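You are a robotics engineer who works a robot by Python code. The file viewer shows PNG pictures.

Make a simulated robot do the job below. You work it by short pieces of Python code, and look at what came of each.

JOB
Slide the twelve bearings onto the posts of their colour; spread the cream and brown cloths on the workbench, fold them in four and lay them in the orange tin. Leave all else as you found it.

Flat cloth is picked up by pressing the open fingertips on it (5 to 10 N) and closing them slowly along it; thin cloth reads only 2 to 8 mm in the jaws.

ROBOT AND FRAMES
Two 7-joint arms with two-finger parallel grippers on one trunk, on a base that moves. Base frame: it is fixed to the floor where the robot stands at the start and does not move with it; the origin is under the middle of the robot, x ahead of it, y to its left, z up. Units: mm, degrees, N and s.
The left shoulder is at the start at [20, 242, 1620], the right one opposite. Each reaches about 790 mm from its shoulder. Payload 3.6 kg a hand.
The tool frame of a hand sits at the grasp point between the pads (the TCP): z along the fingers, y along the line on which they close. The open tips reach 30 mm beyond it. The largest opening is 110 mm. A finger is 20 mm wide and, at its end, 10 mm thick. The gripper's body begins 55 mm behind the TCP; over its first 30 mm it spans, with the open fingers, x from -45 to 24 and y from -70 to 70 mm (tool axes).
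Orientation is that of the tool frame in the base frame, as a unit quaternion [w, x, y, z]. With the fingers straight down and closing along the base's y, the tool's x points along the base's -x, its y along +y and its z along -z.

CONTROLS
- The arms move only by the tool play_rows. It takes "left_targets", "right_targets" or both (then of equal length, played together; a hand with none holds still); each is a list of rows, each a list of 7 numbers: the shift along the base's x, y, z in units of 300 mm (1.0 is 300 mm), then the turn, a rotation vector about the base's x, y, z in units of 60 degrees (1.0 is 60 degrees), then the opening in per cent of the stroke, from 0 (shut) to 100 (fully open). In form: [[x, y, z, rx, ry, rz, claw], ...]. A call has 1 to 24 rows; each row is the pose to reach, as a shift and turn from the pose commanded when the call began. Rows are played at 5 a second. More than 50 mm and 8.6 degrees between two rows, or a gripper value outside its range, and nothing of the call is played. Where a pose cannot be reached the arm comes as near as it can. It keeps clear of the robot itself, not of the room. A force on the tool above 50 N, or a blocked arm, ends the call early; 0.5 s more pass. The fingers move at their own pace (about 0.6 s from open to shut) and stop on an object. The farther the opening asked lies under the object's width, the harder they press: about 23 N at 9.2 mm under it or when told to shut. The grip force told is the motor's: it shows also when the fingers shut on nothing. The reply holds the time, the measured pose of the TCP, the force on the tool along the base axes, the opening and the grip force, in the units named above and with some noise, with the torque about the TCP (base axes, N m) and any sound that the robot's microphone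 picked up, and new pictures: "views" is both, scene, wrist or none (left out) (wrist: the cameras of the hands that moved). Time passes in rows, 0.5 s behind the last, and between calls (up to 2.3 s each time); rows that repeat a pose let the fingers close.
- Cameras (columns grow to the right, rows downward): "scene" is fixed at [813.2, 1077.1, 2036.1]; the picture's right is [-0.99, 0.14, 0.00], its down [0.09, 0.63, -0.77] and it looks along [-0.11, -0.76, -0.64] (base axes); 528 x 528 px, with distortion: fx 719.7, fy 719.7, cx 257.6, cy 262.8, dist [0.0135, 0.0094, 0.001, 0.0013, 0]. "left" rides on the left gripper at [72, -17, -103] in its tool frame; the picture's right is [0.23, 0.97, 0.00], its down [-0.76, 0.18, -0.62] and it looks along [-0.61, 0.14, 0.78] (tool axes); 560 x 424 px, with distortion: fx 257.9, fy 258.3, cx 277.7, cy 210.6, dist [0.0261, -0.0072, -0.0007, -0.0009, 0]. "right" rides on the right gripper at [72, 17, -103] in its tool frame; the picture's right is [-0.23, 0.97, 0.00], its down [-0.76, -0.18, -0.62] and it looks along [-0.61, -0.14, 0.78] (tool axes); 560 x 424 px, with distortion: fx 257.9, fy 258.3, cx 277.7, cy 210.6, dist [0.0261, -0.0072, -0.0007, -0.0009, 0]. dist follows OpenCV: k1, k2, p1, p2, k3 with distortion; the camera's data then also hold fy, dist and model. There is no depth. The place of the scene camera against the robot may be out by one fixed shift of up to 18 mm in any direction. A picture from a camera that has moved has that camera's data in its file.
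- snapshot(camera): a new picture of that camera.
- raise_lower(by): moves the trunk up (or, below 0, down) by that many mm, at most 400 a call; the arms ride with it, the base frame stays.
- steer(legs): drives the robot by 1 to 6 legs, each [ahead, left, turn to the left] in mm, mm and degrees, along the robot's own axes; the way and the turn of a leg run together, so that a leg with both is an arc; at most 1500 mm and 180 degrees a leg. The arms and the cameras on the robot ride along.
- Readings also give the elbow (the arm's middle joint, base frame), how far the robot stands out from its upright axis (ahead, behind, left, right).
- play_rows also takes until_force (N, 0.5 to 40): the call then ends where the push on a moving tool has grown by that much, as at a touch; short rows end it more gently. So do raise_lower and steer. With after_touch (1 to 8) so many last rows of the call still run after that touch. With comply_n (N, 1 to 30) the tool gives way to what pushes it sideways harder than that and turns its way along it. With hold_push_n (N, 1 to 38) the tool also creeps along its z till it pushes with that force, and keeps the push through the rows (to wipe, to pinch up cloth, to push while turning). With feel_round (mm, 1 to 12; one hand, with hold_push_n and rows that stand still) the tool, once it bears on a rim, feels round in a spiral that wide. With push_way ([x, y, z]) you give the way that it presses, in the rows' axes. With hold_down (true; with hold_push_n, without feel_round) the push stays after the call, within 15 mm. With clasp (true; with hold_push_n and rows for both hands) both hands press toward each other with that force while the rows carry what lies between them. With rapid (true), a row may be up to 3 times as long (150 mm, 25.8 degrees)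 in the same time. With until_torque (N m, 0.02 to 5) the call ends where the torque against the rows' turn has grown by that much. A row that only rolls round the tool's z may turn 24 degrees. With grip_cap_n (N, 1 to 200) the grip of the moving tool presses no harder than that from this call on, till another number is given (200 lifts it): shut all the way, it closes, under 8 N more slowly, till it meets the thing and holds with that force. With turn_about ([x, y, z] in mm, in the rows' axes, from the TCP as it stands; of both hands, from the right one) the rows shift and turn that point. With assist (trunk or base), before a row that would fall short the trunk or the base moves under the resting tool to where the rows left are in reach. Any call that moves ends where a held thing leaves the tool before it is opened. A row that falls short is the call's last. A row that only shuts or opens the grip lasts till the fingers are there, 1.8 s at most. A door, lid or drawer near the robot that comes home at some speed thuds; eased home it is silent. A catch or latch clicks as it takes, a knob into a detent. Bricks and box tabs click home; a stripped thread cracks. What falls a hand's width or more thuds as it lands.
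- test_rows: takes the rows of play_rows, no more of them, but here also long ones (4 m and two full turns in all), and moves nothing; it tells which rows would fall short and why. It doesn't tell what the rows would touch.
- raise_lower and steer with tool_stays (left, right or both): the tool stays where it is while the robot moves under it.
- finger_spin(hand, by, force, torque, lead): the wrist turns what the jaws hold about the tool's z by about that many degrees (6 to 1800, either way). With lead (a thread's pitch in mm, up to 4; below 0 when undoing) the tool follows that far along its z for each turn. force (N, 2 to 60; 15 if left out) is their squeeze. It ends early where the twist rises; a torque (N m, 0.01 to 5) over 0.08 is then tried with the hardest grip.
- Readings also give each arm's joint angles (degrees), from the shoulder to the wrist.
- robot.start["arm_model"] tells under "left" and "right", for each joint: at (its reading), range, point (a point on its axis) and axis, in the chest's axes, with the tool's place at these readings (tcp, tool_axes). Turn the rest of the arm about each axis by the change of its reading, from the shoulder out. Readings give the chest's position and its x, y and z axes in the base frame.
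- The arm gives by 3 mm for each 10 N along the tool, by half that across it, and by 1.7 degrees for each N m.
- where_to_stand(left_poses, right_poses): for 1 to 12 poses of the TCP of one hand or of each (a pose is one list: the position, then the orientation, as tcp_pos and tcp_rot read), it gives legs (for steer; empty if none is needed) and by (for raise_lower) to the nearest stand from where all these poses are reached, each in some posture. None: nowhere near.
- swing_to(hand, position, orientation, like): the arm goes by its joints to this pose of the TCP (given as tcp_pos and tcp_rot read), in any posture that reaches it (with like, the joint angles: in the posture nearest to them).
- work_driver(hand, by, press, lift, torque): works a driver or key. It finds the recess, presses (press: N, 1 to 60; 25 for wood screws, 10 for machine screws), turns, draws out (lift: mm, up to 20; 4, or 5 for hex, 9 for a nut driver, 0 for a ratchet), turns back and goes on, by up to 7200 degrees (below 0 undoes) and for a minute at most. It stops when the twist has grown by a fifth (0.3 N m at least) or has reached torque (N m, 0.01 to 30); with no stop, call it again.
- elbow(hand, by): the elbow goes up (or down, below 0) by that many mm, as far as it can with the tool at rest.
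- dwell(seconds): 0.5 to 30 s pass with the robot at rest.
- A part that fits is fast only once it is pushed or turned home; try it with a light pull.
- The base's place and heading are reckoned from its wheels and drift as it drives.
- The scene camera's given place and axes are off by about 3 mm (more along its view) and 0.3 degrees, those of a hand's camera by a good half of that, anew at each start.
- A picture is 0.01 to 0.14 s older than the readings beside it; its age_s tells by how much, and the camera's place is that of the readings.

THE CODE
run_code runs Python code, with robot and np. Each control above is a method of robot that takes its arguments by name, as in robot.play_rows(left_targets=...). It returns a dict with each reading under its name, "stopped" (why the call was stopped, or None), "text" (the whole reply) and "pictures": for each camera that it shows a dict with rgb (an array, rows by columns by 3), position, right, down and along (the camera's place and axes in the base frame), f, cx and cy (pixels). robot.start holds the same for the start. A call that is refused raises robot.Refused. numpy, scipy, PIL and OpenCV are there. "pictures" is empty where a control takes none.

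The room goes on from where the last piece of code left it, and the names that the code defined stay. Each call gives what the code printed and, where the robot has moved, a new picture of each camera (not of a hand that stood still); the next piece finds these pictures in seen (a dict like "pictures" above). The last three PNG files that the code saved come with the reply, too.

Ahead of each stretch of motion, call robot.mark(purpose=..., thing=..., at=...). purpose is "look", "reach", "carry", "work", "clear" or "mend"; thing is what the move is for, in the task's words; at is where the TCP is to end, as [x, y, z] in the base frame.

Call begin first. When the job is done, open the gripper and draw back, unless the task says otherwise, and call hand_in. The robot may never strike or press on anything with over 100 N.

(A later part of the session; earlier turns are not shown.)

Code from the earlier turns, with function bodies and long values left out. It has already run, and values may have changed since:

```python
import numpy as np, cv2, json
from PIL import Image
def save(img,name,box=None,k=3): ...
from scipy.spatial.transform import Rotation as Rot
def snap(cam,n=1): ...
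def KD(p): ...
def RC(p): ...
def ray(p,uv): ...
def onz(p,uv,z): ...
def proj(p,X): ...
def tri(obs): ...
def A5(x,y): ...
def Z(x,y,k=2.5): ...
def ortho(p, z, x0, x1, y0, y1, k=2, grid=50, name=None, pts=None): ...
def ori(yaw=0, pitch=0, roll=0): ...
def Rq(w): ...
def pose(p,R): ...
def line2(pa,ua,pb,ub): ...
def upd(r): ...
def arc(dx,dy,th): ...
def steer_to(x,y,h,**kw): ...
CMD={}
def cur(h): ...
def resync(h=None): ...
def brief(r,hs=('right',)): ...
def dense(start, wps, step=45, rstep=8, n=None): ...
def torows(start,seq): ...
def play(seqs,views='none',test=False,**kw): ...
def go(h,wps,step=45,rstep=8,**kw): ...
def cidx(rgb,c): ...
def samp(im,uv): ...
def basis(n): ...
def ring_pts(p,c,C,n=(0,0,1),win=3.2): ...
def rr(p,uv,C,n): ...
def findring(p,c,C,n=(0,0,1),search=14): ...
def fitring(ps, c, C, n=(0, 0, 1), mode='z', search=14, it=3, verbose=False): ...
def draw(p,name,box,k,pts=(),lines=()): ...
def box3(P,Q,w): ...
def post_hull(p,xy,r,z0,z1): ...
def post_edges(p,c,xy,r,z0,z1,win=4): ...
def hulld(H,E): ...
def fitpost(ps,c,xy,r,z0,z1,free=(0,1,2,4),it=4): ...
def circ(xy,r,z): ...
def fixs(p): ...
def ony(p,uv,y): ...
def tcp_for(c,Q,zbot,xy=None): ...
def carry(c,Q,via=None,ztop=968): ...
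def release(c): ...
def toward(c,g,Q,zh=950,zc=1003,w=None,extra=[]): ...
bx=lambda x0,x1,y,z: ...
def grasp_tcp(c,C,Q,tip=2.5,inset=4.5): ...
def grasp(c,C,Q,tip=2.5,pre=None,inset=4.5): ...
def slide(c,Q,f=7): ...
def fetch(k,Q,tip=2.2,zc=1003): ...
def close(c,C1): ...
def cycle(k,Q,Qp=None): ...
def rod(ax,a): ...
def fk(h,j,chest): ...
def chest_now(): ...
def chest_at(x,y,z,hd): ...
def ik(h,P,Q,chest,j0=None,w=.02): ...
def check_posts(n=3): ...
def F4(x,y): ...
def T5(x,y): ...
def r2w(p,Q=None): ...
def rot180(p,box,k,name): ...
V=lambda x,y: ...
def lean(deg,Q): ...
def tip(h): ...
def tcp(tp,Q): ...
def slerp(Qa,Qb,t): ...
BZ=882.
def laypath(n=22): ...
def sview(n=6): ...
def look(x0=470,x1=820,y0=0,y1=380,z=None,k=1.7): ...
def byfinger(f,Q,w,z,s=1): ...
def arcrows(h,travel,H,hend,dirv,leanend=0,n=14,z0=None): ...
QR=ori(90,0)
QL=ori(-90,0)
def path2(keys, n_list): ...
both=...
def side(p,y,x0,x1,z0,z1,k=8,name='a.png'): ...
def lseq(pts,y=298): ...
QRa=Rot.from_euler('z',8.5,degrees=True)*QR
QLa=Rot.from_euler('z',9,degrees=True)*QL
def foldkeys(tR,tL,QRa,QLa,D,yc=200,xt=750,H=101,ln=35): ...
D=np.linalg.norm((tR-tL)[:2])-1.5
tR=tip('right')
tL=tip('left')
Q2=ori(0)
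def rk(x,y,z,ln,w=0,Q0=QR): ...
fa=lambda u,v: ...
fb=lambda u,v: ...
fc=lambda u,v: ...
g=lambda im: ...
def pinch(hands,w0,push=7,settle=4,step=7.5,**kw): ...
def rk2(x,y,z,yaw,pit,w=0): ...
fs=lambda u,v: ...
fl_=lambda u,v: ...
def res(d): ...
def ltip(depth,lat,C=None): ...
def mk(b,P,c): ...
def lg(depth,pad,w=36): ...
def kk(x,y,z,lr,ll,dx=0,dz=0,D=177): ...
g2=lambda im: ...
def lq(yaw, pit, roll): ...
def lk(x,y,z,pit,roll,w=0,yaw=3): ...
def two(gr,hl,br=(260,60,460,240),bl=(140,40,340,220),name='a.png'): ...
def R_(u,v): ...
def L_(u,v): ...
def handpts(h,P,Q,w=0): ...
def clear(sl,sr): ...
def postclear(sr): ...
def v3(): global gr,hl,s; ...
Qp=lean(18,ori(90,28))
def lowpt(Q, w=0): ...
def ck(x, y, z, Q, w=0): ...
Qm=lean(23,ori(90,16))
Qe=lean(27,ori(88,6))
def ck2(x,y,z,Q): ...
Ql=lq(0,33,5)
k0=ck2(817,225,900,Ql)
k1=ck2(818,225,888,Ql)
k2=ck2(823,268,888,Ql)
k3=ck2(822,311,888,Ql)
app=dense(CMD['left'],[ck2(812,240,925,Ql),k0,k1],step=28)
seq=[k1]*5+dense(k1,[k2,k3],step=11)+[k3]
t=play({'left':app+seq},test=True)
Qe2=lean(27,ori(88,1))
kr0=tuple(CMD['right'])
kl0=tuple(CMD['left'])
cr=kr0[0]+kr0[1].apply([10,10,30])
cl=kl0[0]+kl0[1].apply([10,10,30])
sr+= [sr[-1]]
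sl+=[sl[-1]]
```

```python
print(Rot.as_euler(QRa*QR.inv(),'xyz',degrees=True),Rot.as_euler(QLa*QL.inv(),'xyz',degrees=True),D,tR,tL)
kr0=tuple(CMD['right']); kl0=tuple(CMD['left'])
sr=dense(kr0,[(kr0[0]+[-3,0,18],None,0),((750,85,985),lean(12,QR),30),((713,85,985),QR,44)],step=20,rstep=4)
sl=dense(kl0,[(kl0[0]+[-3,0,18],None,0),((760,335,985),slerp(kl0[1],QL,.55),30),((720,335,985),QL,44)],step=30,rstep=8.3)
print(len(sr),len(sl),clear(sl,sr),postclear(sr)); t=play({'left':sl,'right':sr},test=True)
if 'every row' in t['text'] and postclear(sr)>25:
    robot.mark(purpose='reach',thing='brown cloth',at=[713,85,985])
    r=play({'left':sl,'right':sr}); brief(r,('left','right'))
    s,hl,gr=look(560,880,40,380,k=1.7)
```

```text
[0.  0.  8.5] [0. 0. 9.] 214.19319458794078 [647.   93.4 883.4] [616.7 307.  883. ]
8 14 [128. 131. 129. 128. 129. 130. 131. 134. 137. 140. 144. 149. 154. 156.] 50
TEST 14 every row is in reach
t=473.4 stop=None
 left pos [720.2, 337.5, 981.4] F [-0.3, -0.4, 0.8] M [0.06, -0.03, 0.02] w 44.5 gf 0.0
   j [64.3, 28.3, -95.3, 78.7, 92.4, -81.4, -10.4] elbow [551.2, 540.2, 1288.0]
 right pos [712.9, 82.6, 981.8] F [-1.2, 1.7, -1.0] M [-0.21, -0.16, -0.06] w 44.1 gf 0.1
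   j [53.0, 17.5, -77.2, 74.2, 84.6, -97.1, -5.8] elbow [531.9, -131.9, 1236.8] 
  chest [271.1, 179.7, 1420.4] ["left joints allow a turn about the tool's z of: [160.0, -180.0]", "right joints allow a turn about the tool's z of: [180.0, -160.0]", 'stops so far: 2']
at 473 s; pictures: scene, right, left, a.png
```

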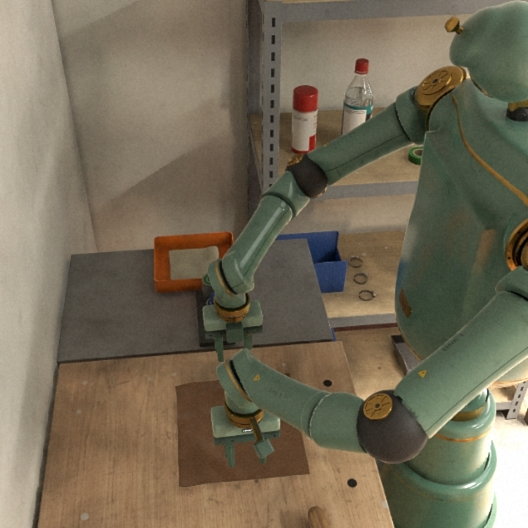

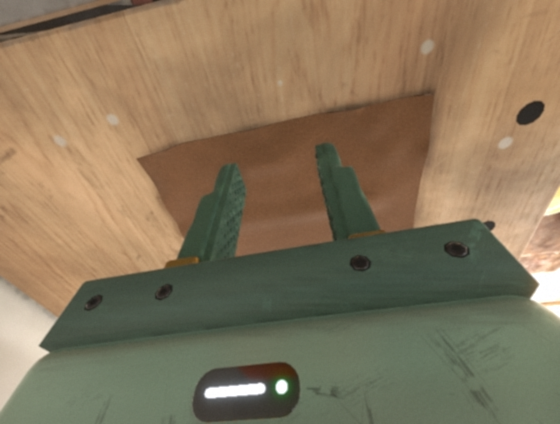

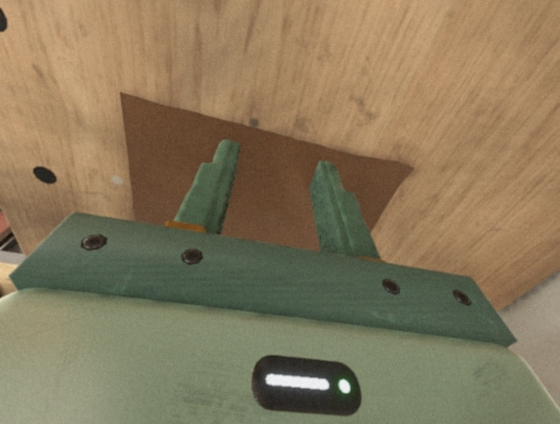

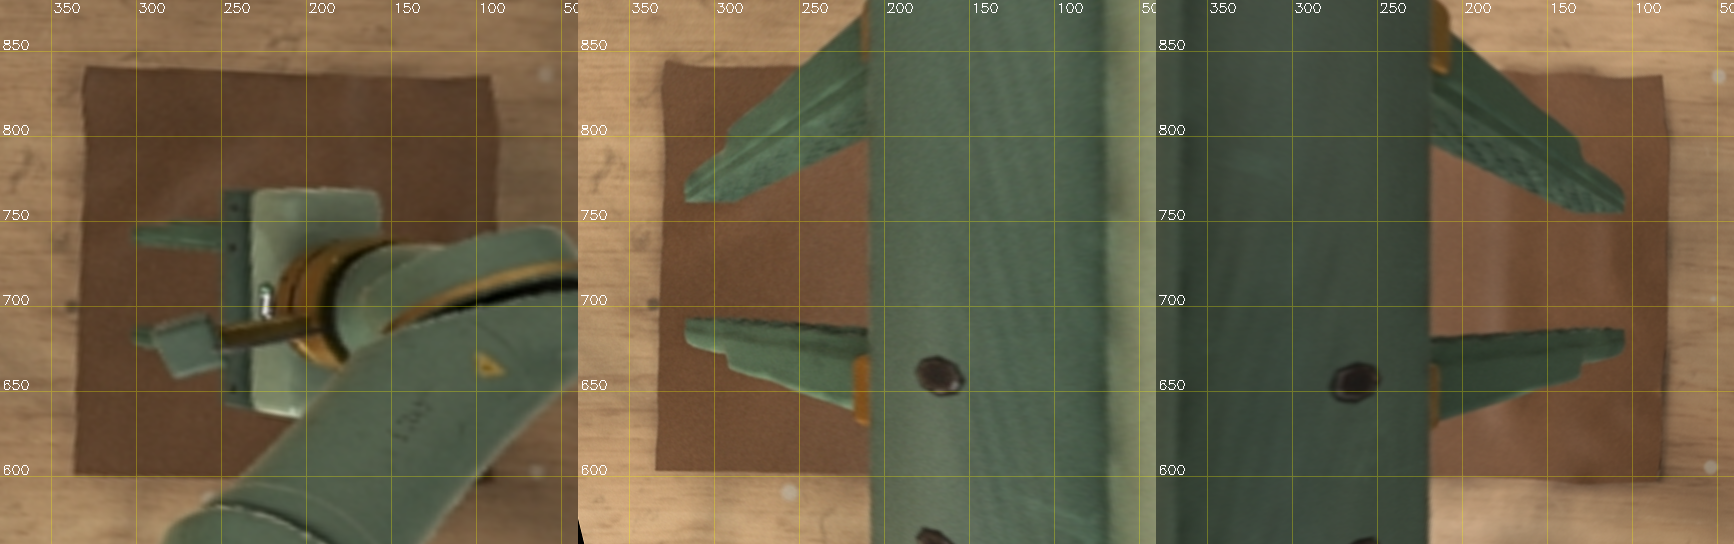

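```python
PR=np.array([716.5,94,914.]); PL=np.array([723,318,914.])
QRa,QLa=QR,Rot.from_euler('z',-1,degrees=True)*QL
sr=dense(CMD['right'],[(PR+[0,0,25],QRa,44)],step=25); sl=dense(CMD['left'],[(PL+[0,0,25],QLa,44)],step=25)
t=play({'left':sl+[(PL-[0,0,4],QLa,44)],'right':sr+[(PR-[0,0,4],QRa,44)]},test=True)
print(clear(sl,sr),postclear(sr+[(PR,QRa,44)]))
if 'every row' in t['text']:
    robot.mark(purpose='reach',thing='brown cloth',at=list(PR))
    r=play({'left':sl,'right':sr})
    r=pinch({'right':(PR,QRa,(0,0,0)),'left':(PL,QLa,(0,0,0))},44,push=7)
    s,hl,gr=look(560,880,40,380,k=1.7); both(hl,gr)
```

```text
TEST 3 every row is in reach
[143. 130.] 60
t=477.9 stop=None
 right pos [716.8, 91.5, 912.2] F [-0.9, 1.7, 7.3] M [-0.22, -0.23, -0.05] w 2.7 gf 15.2
   j [48.5, 9.9, -77.4, 56.6, 76.2, -84.0, -18.0] elbow [522.0, -90.9, 1213.9]
 left pos [723.3, 319.7, 912.2] F [-1.0, -0.5, 6.5] M [0.04, -0.07, 0.02] w 2.7 gf 23.2
   j [56.9, 19.5, -94.6, 62.2, 86.5, -72.8, -20.2] elbow [544.1, 494.9, 1248.1] 
  chest [269.8, 179.4, 1420.3] ["left joints allow a turn about the tool's z of: [150.0, -190.0]", "right joints allow a turn about the tool's z of: [210.0, -150.0]", 'stops so far: 2']
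at 478 s; pictures: scene, right, left, a.png, b.png
```

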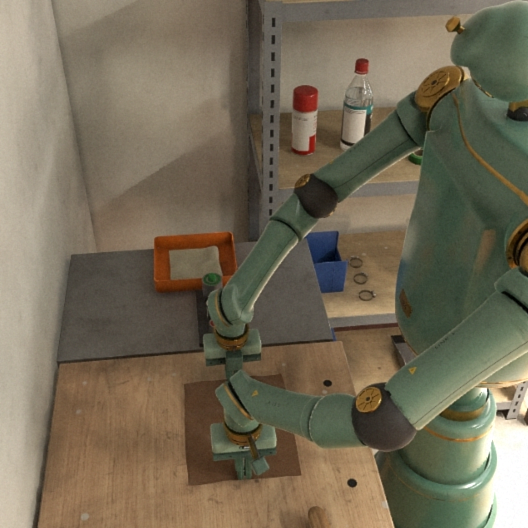

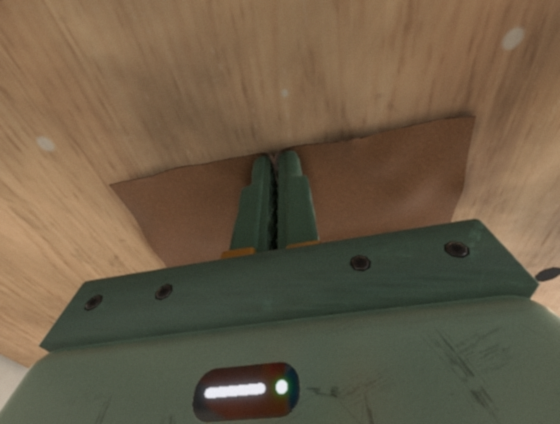

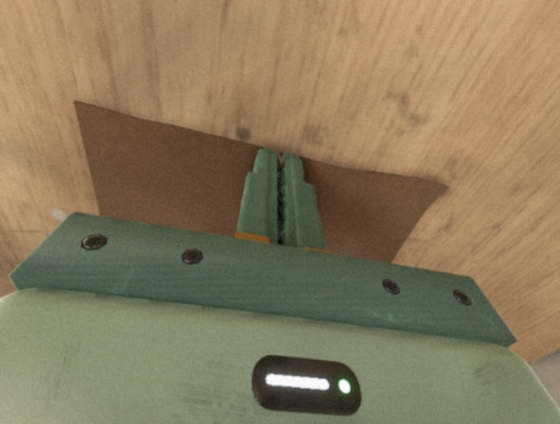

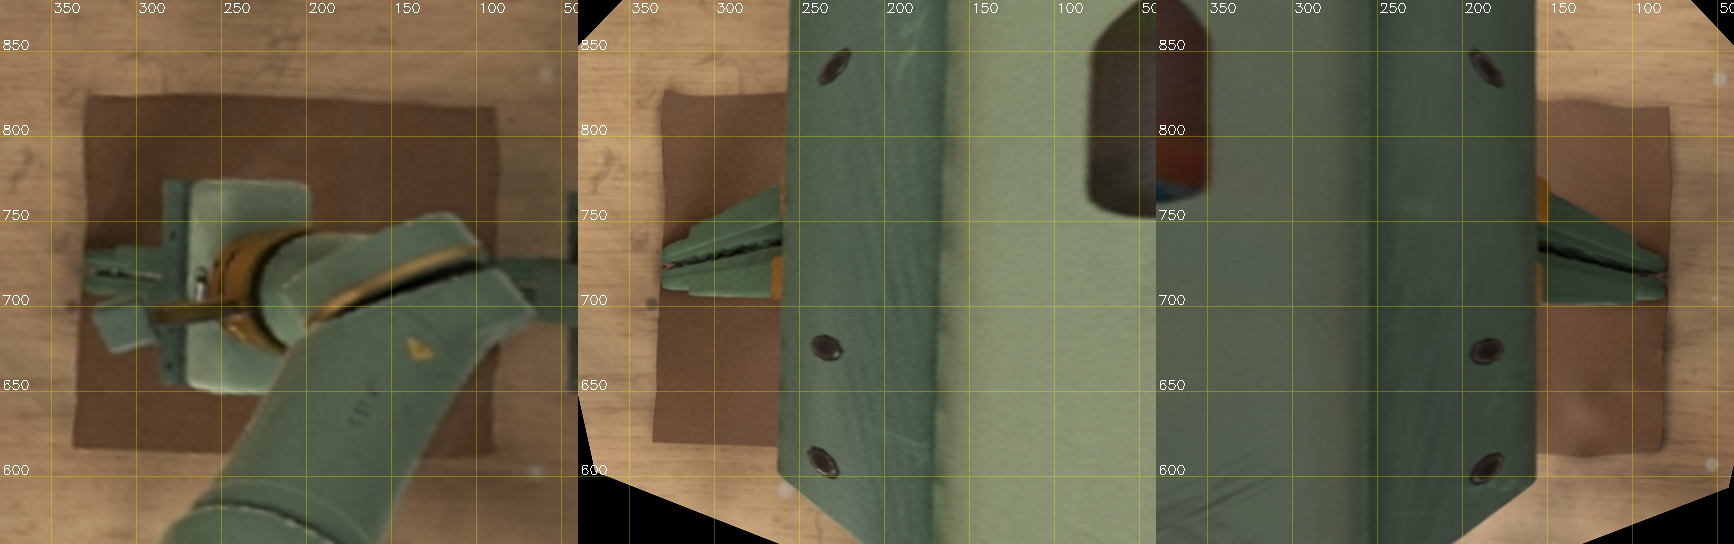

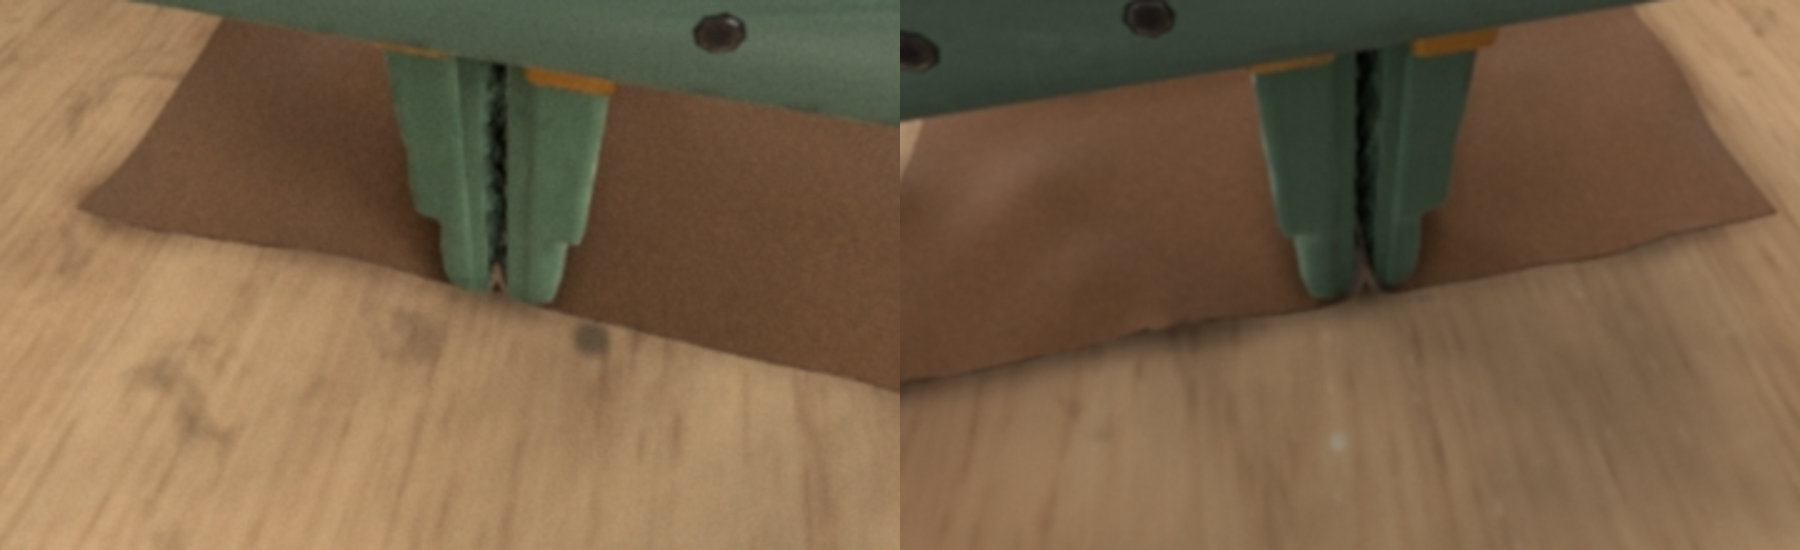

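```python
tR=tip('right'); tL=tip('left'); D=tL[1]-tR[1]-0.5; yc=(tL[1]+tR[1])/2; print(tR,tL,D,yc)
def kk(x,z,l): return ((x,yc-D/2,z),lean(l,QR),(x,yc+D/2,z),lean(l,QL))
up=[(tR,CMD['right'][1],tL,CMD['left'][1]),kk(721,BZ+30,2),kk(733,BZ+90,10),kk(752,BZ+123,20)]
sr,sl=path2(up,[2,3,3])
t=play({'left':sl,'right':sr},test=True); print(postclear(sr))
if 'every row' in t['text']:
    robot.mark(purpose='work',thing='brown cloth',at=list(np.round(sr[-1][0])))
    r=play({'left':sl,'right':sr}); brief(r,('left','right'))
    s,hl,gr=look(560,880,40,380,k=1.7)
    Image.fromarray(np.hstack([side(hl,yc+D/2+12,680,830,870,1030,5,'c.png') or np.array(Image.open('c.png')),side(gr,yc-D/2-12,680,830,870,1030,5,'c.png') or np.array(Image.open('c.png'))])).save('b.png')
    Image.fromarray(g2(s['rgb'])).crop((170,340,340,500)).resize((850,800),Image.LANCZOS).save('c.png')
```

```text
[716.8  91.5 882.2] [723.47 319.78 882.2 ] 227.78299749808986 205.64149874904493
TEST 8 every row is in reach
68
t=480.0 stop=None
 left pos [741.7, 321.0, 1031.3] F [-0.3, -0.3, 0.9] M [0.03, 0.05, 0.02] w 2.3 gf 22.6
   j [65.7, 32.9, -94.4, 95.0, 69.6, -79.8, 6.2] elbow [545.0, 563.1, 1299.1]
 right pos [742.0, 91.3, 1030.4] F [-1.3, 2.1, -1.1] M [-0.24, -0.21, -0.13] w 2.3 gf 22.9
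   j [53.5, 21.7, -77.3, 89.0, 65.8, -93.9, 4.1] elbow [529.0, -154.0, 1242.0] 
  chest [270.9, 179.6, 1420.5] ["left joints allow a turn about the tool's z of: [190.0, -210.0]", "right joints allow a turn about the tool's z of: [200.0, -180.0]", 'stops so far: 2']
at 482 s; pictures: scene, right, left, a.png, b.png, c.png
```

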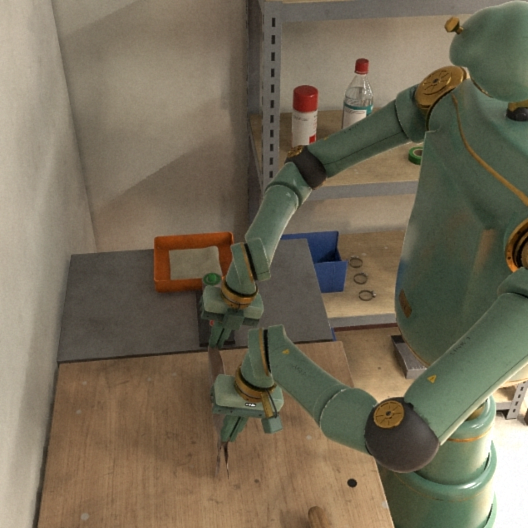

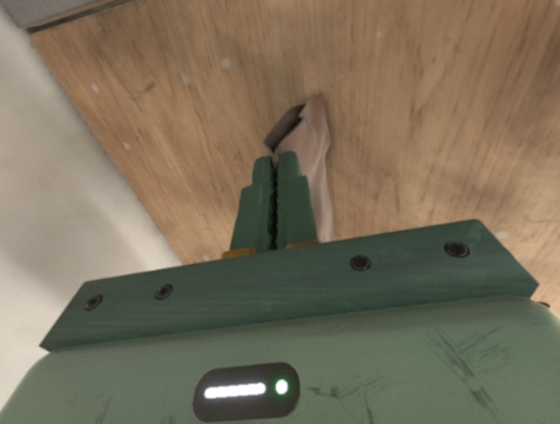

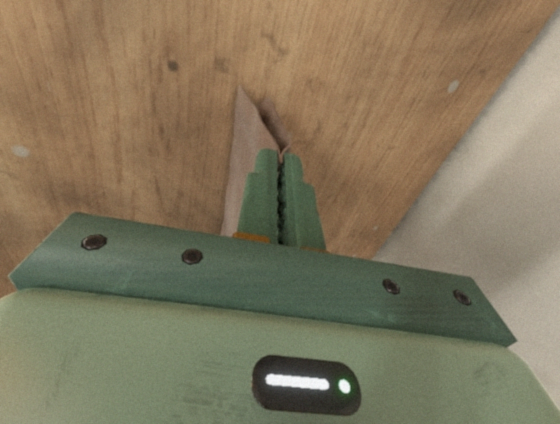

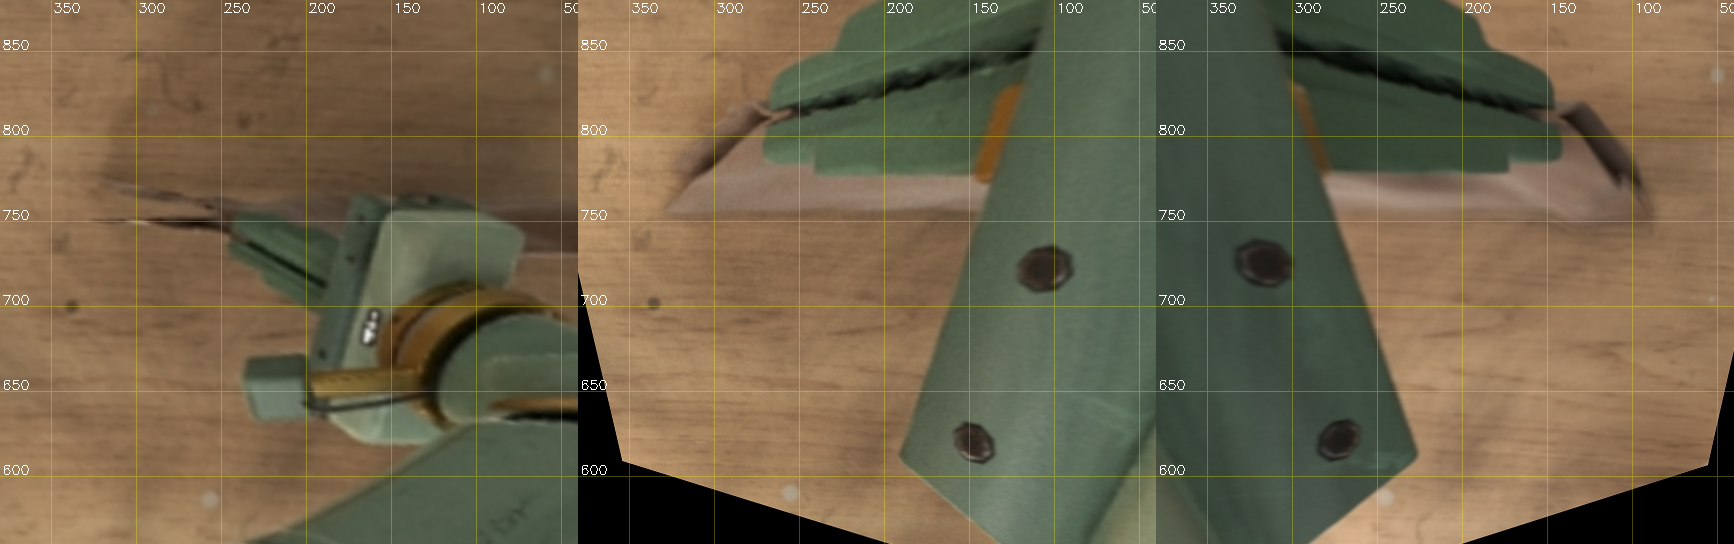

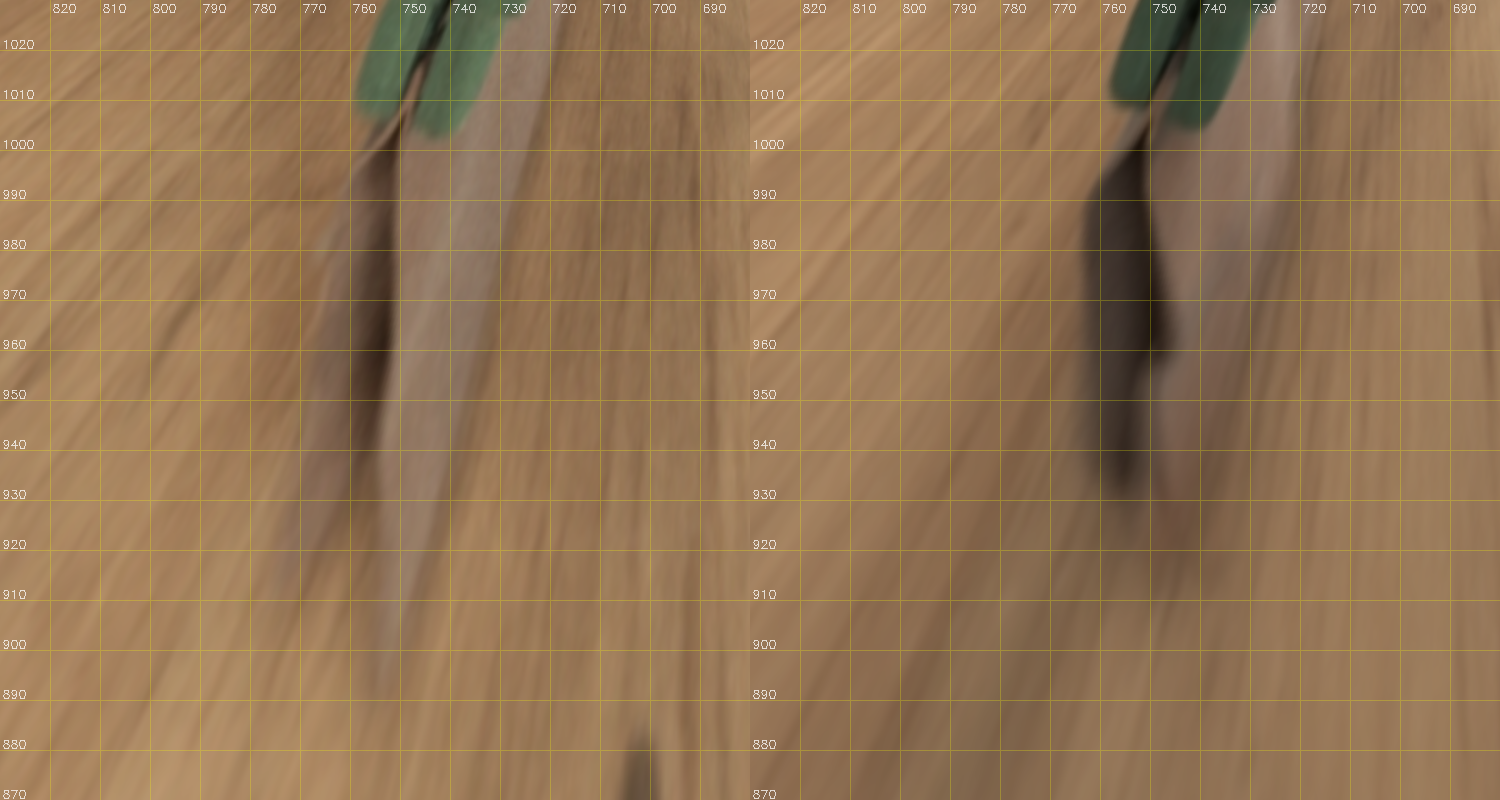

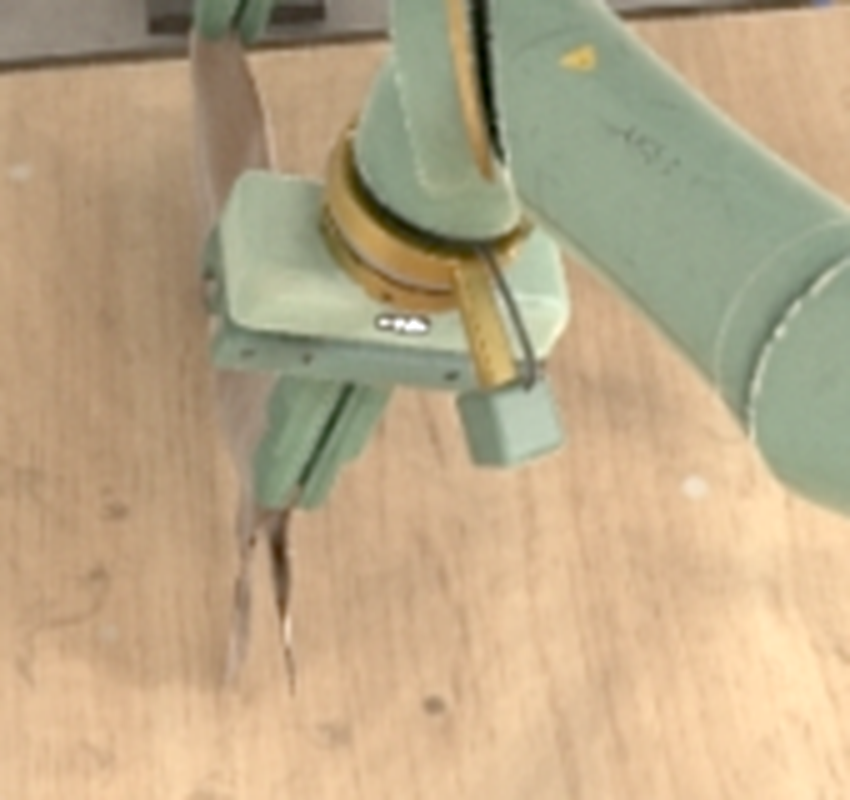

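```python
down=[up[-1],kk(747,BZ+107,18),kk(726,BZ+101,18),kk(703,BZ+90,22),kk(676,BZ+64,30),kk(652,BZ+34,35),kk(634,BZ+10,35)]
sr,sl=path2(down,[1,2,2,2,2,2])
t=play({'left':sl,'right':sr},test=True); print(postclear(sr))
j,err,pts=ik('right',sr[-1][0],sr[-1][1],chest_now()); print(np.round(pts[3]))
if 'every row' in t['text']:
    robot.mark(purpose='work',thing='brown cloth',at=list(np.round(sr[-1][0])))
    r=play({'left':sl,'right':sr}); brief(r,('left','right'))
    s,hl,gr=look(560,820,40,380,k=1.7); both(hl,gr)
    Image.fromarray(g2(s['rgb'])).crop((170,340,340,500)).resize((850,800),Image.LANCZOS).save('c.png')
```

```text
TEST 11 every row is in reach
125
[ 447. -172. 1174.]
t=485.1 stop=None
 left pos [616.4, 320.2, 914.1] F [-0.2, -0.3, 0.9] M [0.03, 0.08, 0.04] w 2.3 gf 22.7
   j [43.4, 34.1, -103.8, 102.4, 22.8, -80.3, 34.8] elbow [473.9, 570.1, 1212.0]
 right pos [616.6, 91.3, 913.4] F [-1.5, 2.0, -0.9] M [-0.21, -0.21, -0.2] w 2.3 gf 22.8
   j [34.1, 25.4, -91.2, 97.1, 22.5, -85.0, 25.8] elbow [447.1, -172.1, 1172.9] 
  chest [270.5, 179.4, 1419.6] ["left joints allow a turn about the tool's z of: [240.0, -220.0]", "right joints allow a turn about the tool's z of: [190.0, -240.0]", 'stops so far: 2']
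at 485 s; pictures: scene, right, left, a.png, b.png, c.png
```

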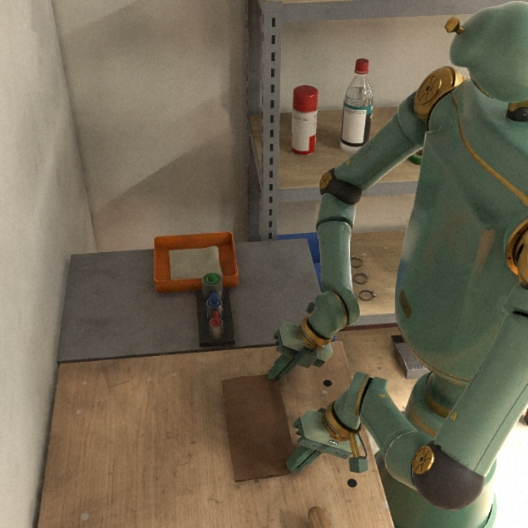

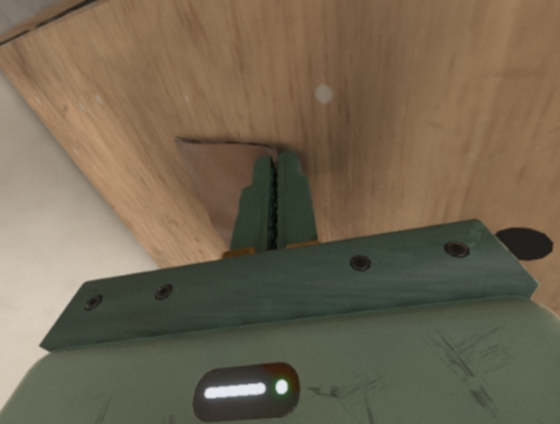

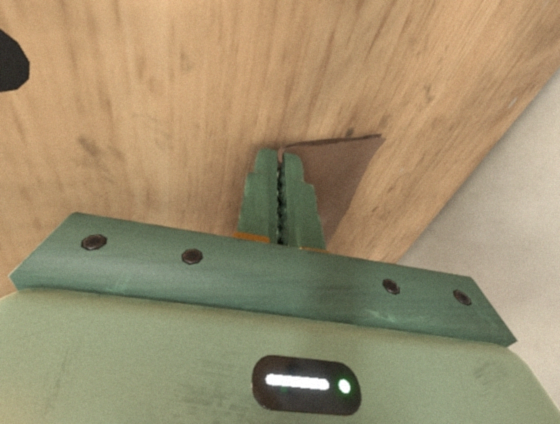

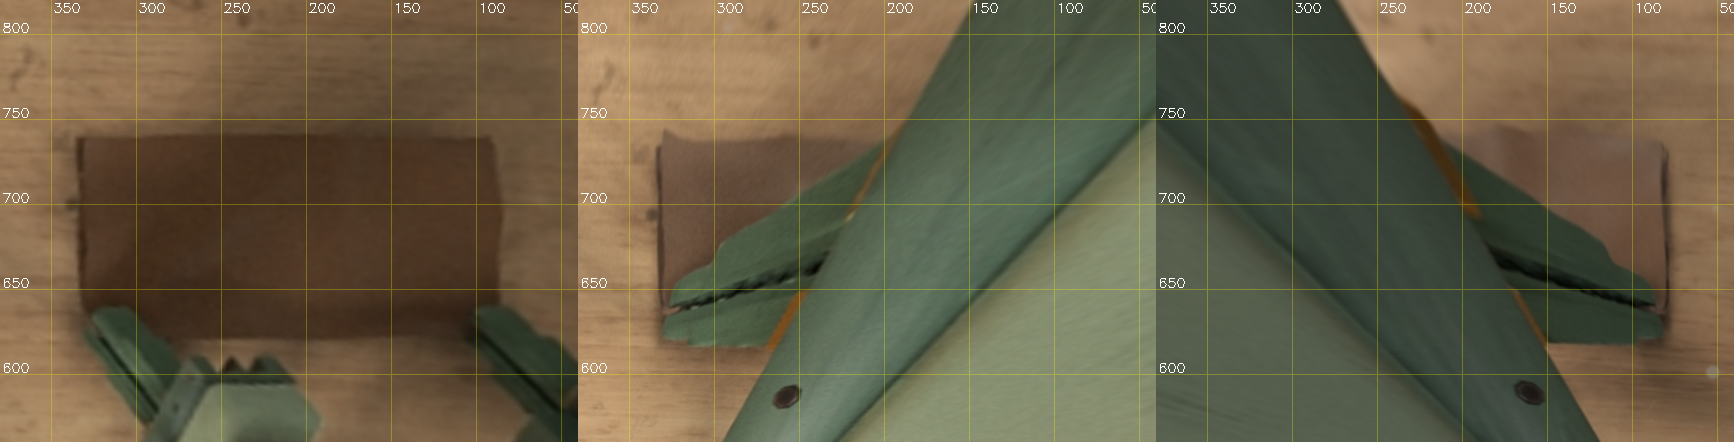

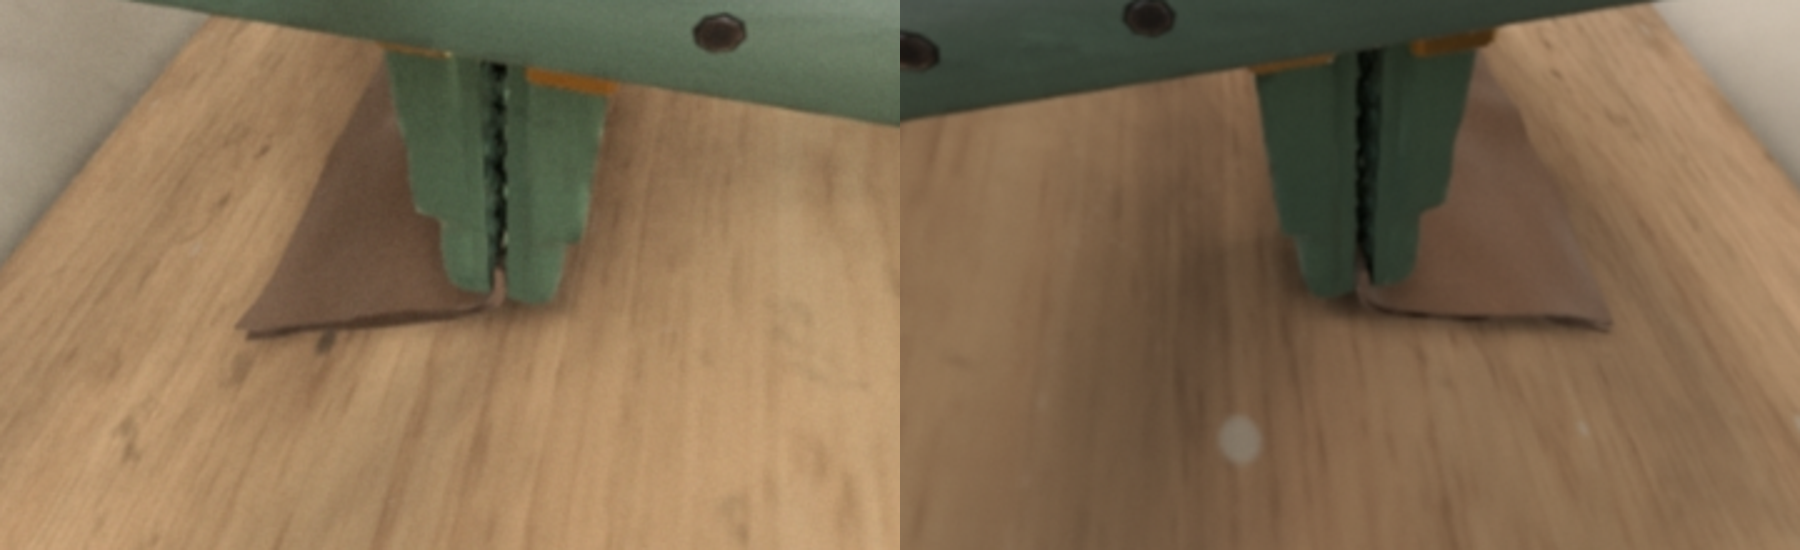

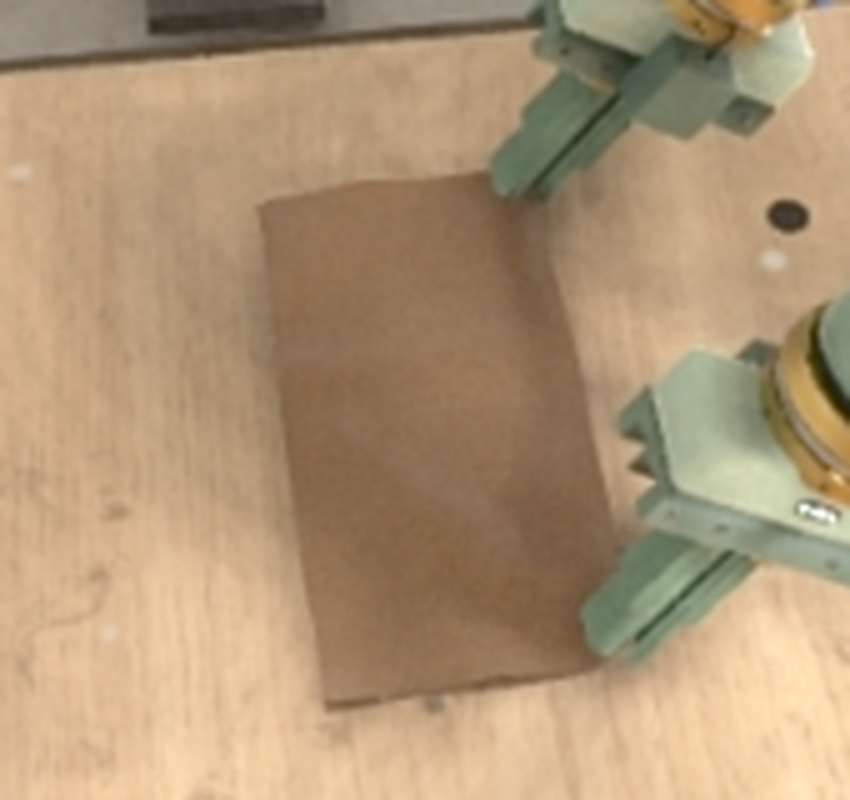

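```python
u=np.array([np.cos(np.radians(35)),0,np.sin(np.radians(35))]); f=np.array([u[2],0,-u[0]])
def rel(h):
    P,Q,_=CMD[h]
    return [(P+u*7,Q,20),(P+u*7,Q,20),(P+u*7-f*13,Q,20),(P+u*7-f*28,Q,20)]
sl=rel('left'); sr=rel('right')
sl+=dense(sl[-1],[(sl[-1][0]+[0,25,45],None,30),((640,530,1100),lean(45,ori(-55)),30)],step=45)
sr+=dense(sr[-1],[(sr[-1][0]+[5,0,40],None,30),((640,140,1000),slerp(sr[-1][1],Q2,.55),55),((678,205,985),Q2,78)],step=45,rstep=8.3)
print(len(sl),len(sr),clear(sl,sr),postclear(sr)); t=play({'left':sl,'right':sr},test=True)
if 'every row' in t['text'] and clear(sl,sr).min()>30:
    robot.mark(purpose='clear',thing='brown cloth',at=[678,205,985])
    r=play({'left':sl,'right':sr}); brief(r,('left','right'))
    s,hl,gr=look(560,820,40,380,k=1.7)
```

```text
11 18 [133. 133. 133. 133. 145. 142. 157. 170. 186. 205. 228. 220. 212. 209. 210. 205. 198. 194.] 149
TEST 18 every row is in reach
t=489.1 stop=None
 left pos [640.0, 530.9, 1098.1] F [0.4, 0.0, 0.9] M [0.0, 0.13, 0.03] w 29.6 gf 0.1
   j [51.8, 83.0, -92.1, 130.9, 20.2, -56.6, 47.6] elbow [348.0, 727.1, 1376.0]
 right pos [677.5, 205.7, 982.0] F [-1.1, 1.2, -0.7] M [-0.15, -0.15, -0.03] w 77.6 gf 0.0
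   j [32.3, -9.8, -44.1, 66.9, 55.3, -118.1, 83.7] elbow [463.9, 9.0, 1169.9] 
  chest [270.8, 179.9, 1419.3] ["left joints allow a turn about the tool's z of: [220.0, -130.0]", "right joints allow a turn about the tool's z of: [20.0, -260.0]", 'stops so far: 2']
at 489 s; pictures: scene, right, left, a.png
```

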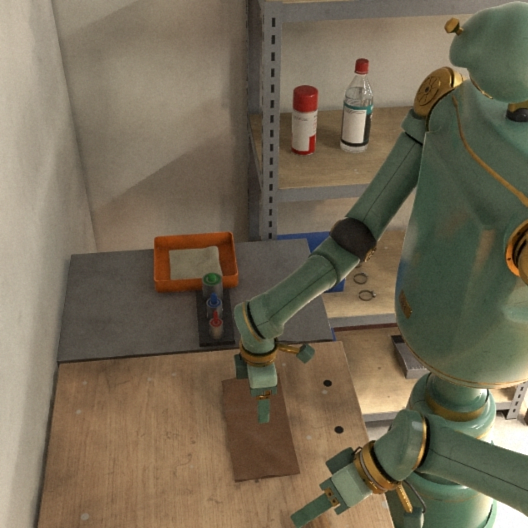

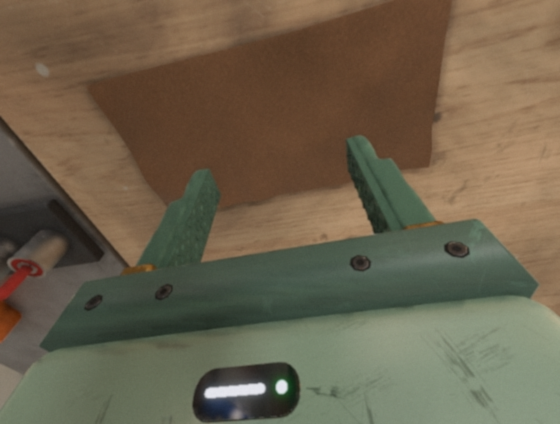

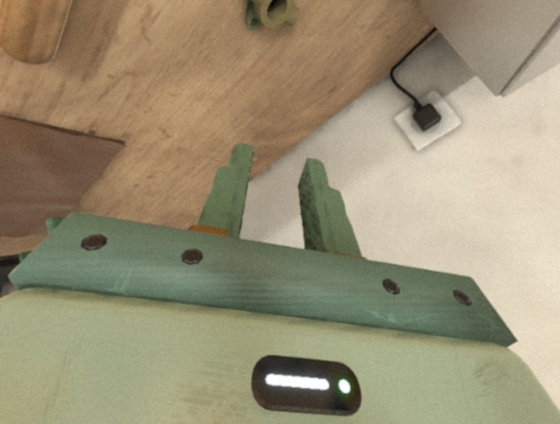

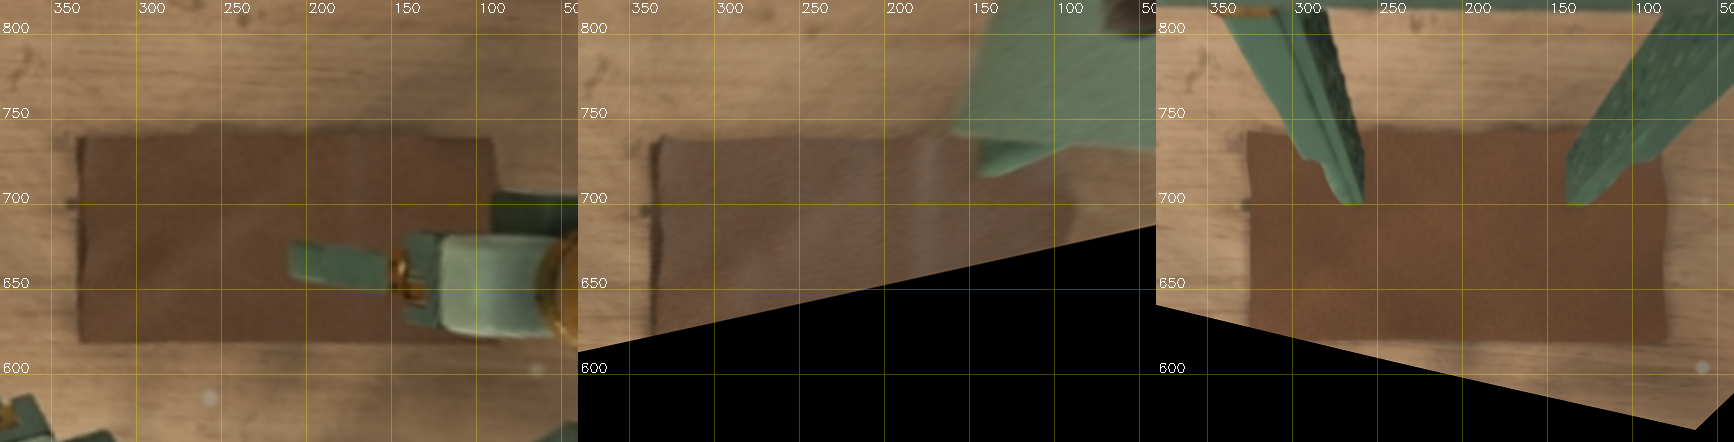

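```python
PR=np.array([680.5,203,915.])
robot.mark(purpose='reach',thing='brown cloth',at=list(PR))
r=go('right',[(PR+[0,0,26],Q2,78)],step=25)
r=pinch({'right':(PR,Q2,(0,0,0))},78,push=10,settle=5,step=8)
s,hl,gr=look(560,820,40,380,k=1.7); both(hl,gr)
```

```text
t=494.5 stop=None
 right pos [680.7, 203.6, 911.7] F [-0.7, 2.1, 9.6] M [-0.21, -0.17, -0.04] w 12.1 gf 17.3
   j [34.4, -11.0, -48.7, 49.4, 47.3, -95.6, 72.1] elbow [471.1, 17.1, 1177.1] 
  chest [270.0, 180.0, 1419.4] ["right joints allow a turn about the tool's z of: [20.0, -250.0]", 'stops so far: 2']
at 495 s; pictures: scene, right, a.png, b.png
```

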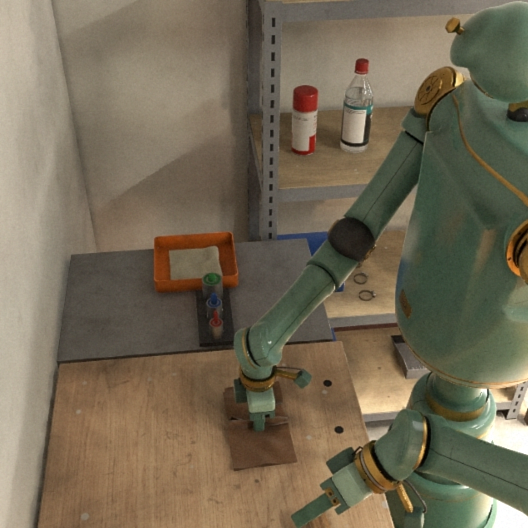

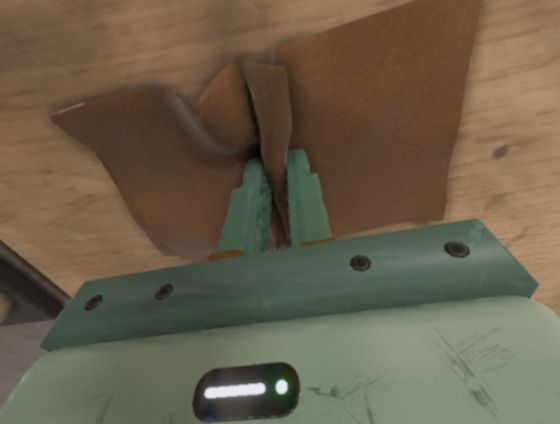

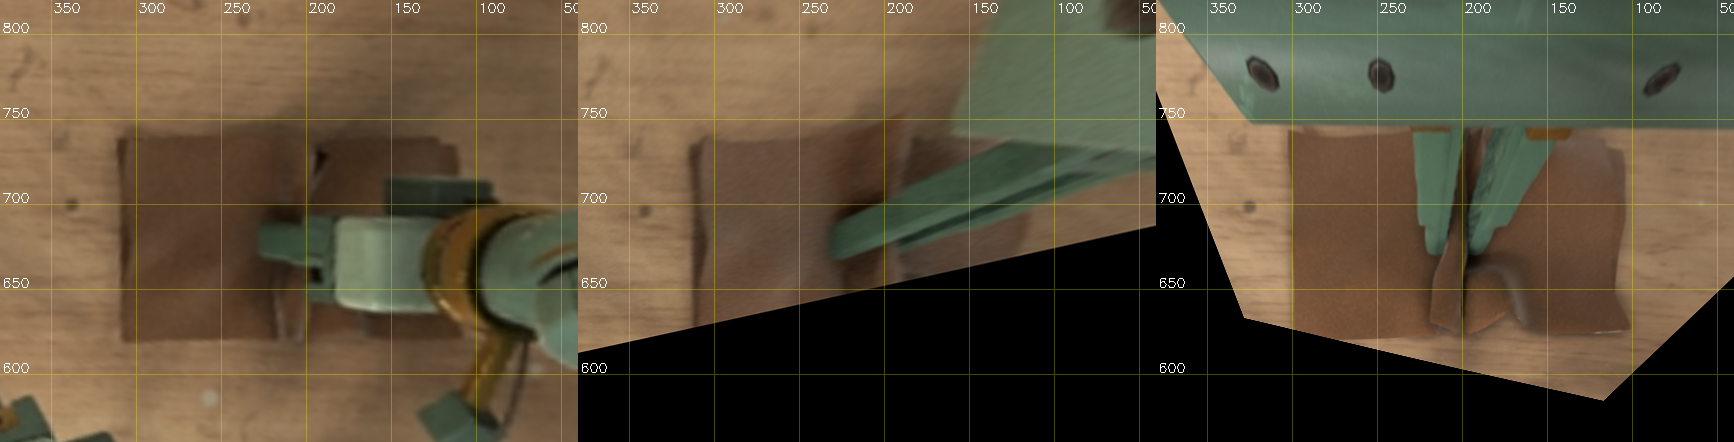

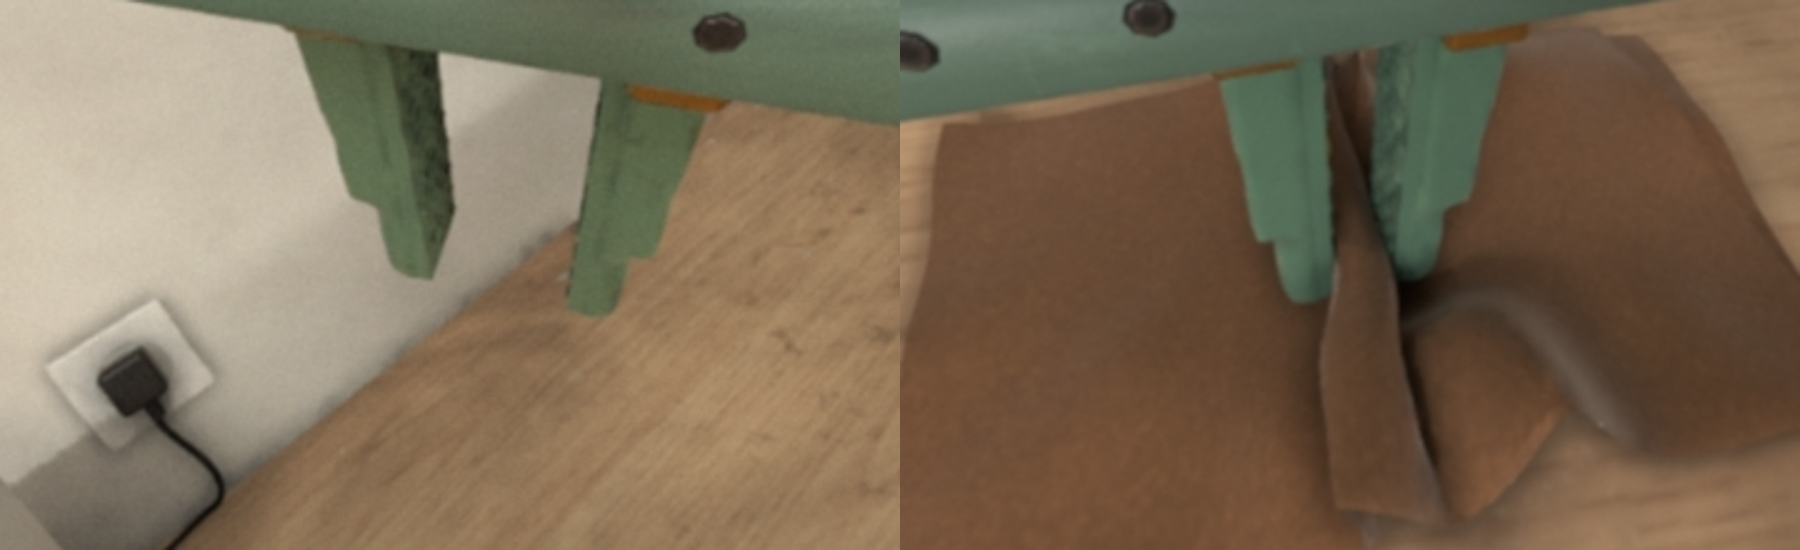

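```python
P,Q,_=CMD['right']
r=play({'right':[(P,Q,0)]*2},grip_cap_n=22); brief(r)
gr=snap('right',4)
Image.fromarray(g(gr['rgb'])).crop((20,0,500,280)).resize((1440,840),Image.LANCZOS).rotate(180).save('b.png')
```

```text
t=495.1 stop=None
 right pos [680.7, 203.6, 911.7] F [-0.6, 1.8, 10.0] M [-0.18, -0.18, -0.05] w 12.1 gf 18.1
   j [34.4, -11.0, -48.7, 49.5, 47.3, -95.6, 72.1] elbow [471.1, 17.1, 1177.1] 
  chest [270.1, 180.0, 1419.4] ["right joints allow a turn about the tool's z of: [20.0, -250.0]", 'stops so far: 2']
at 495 s; pictures: scene, b.png
```

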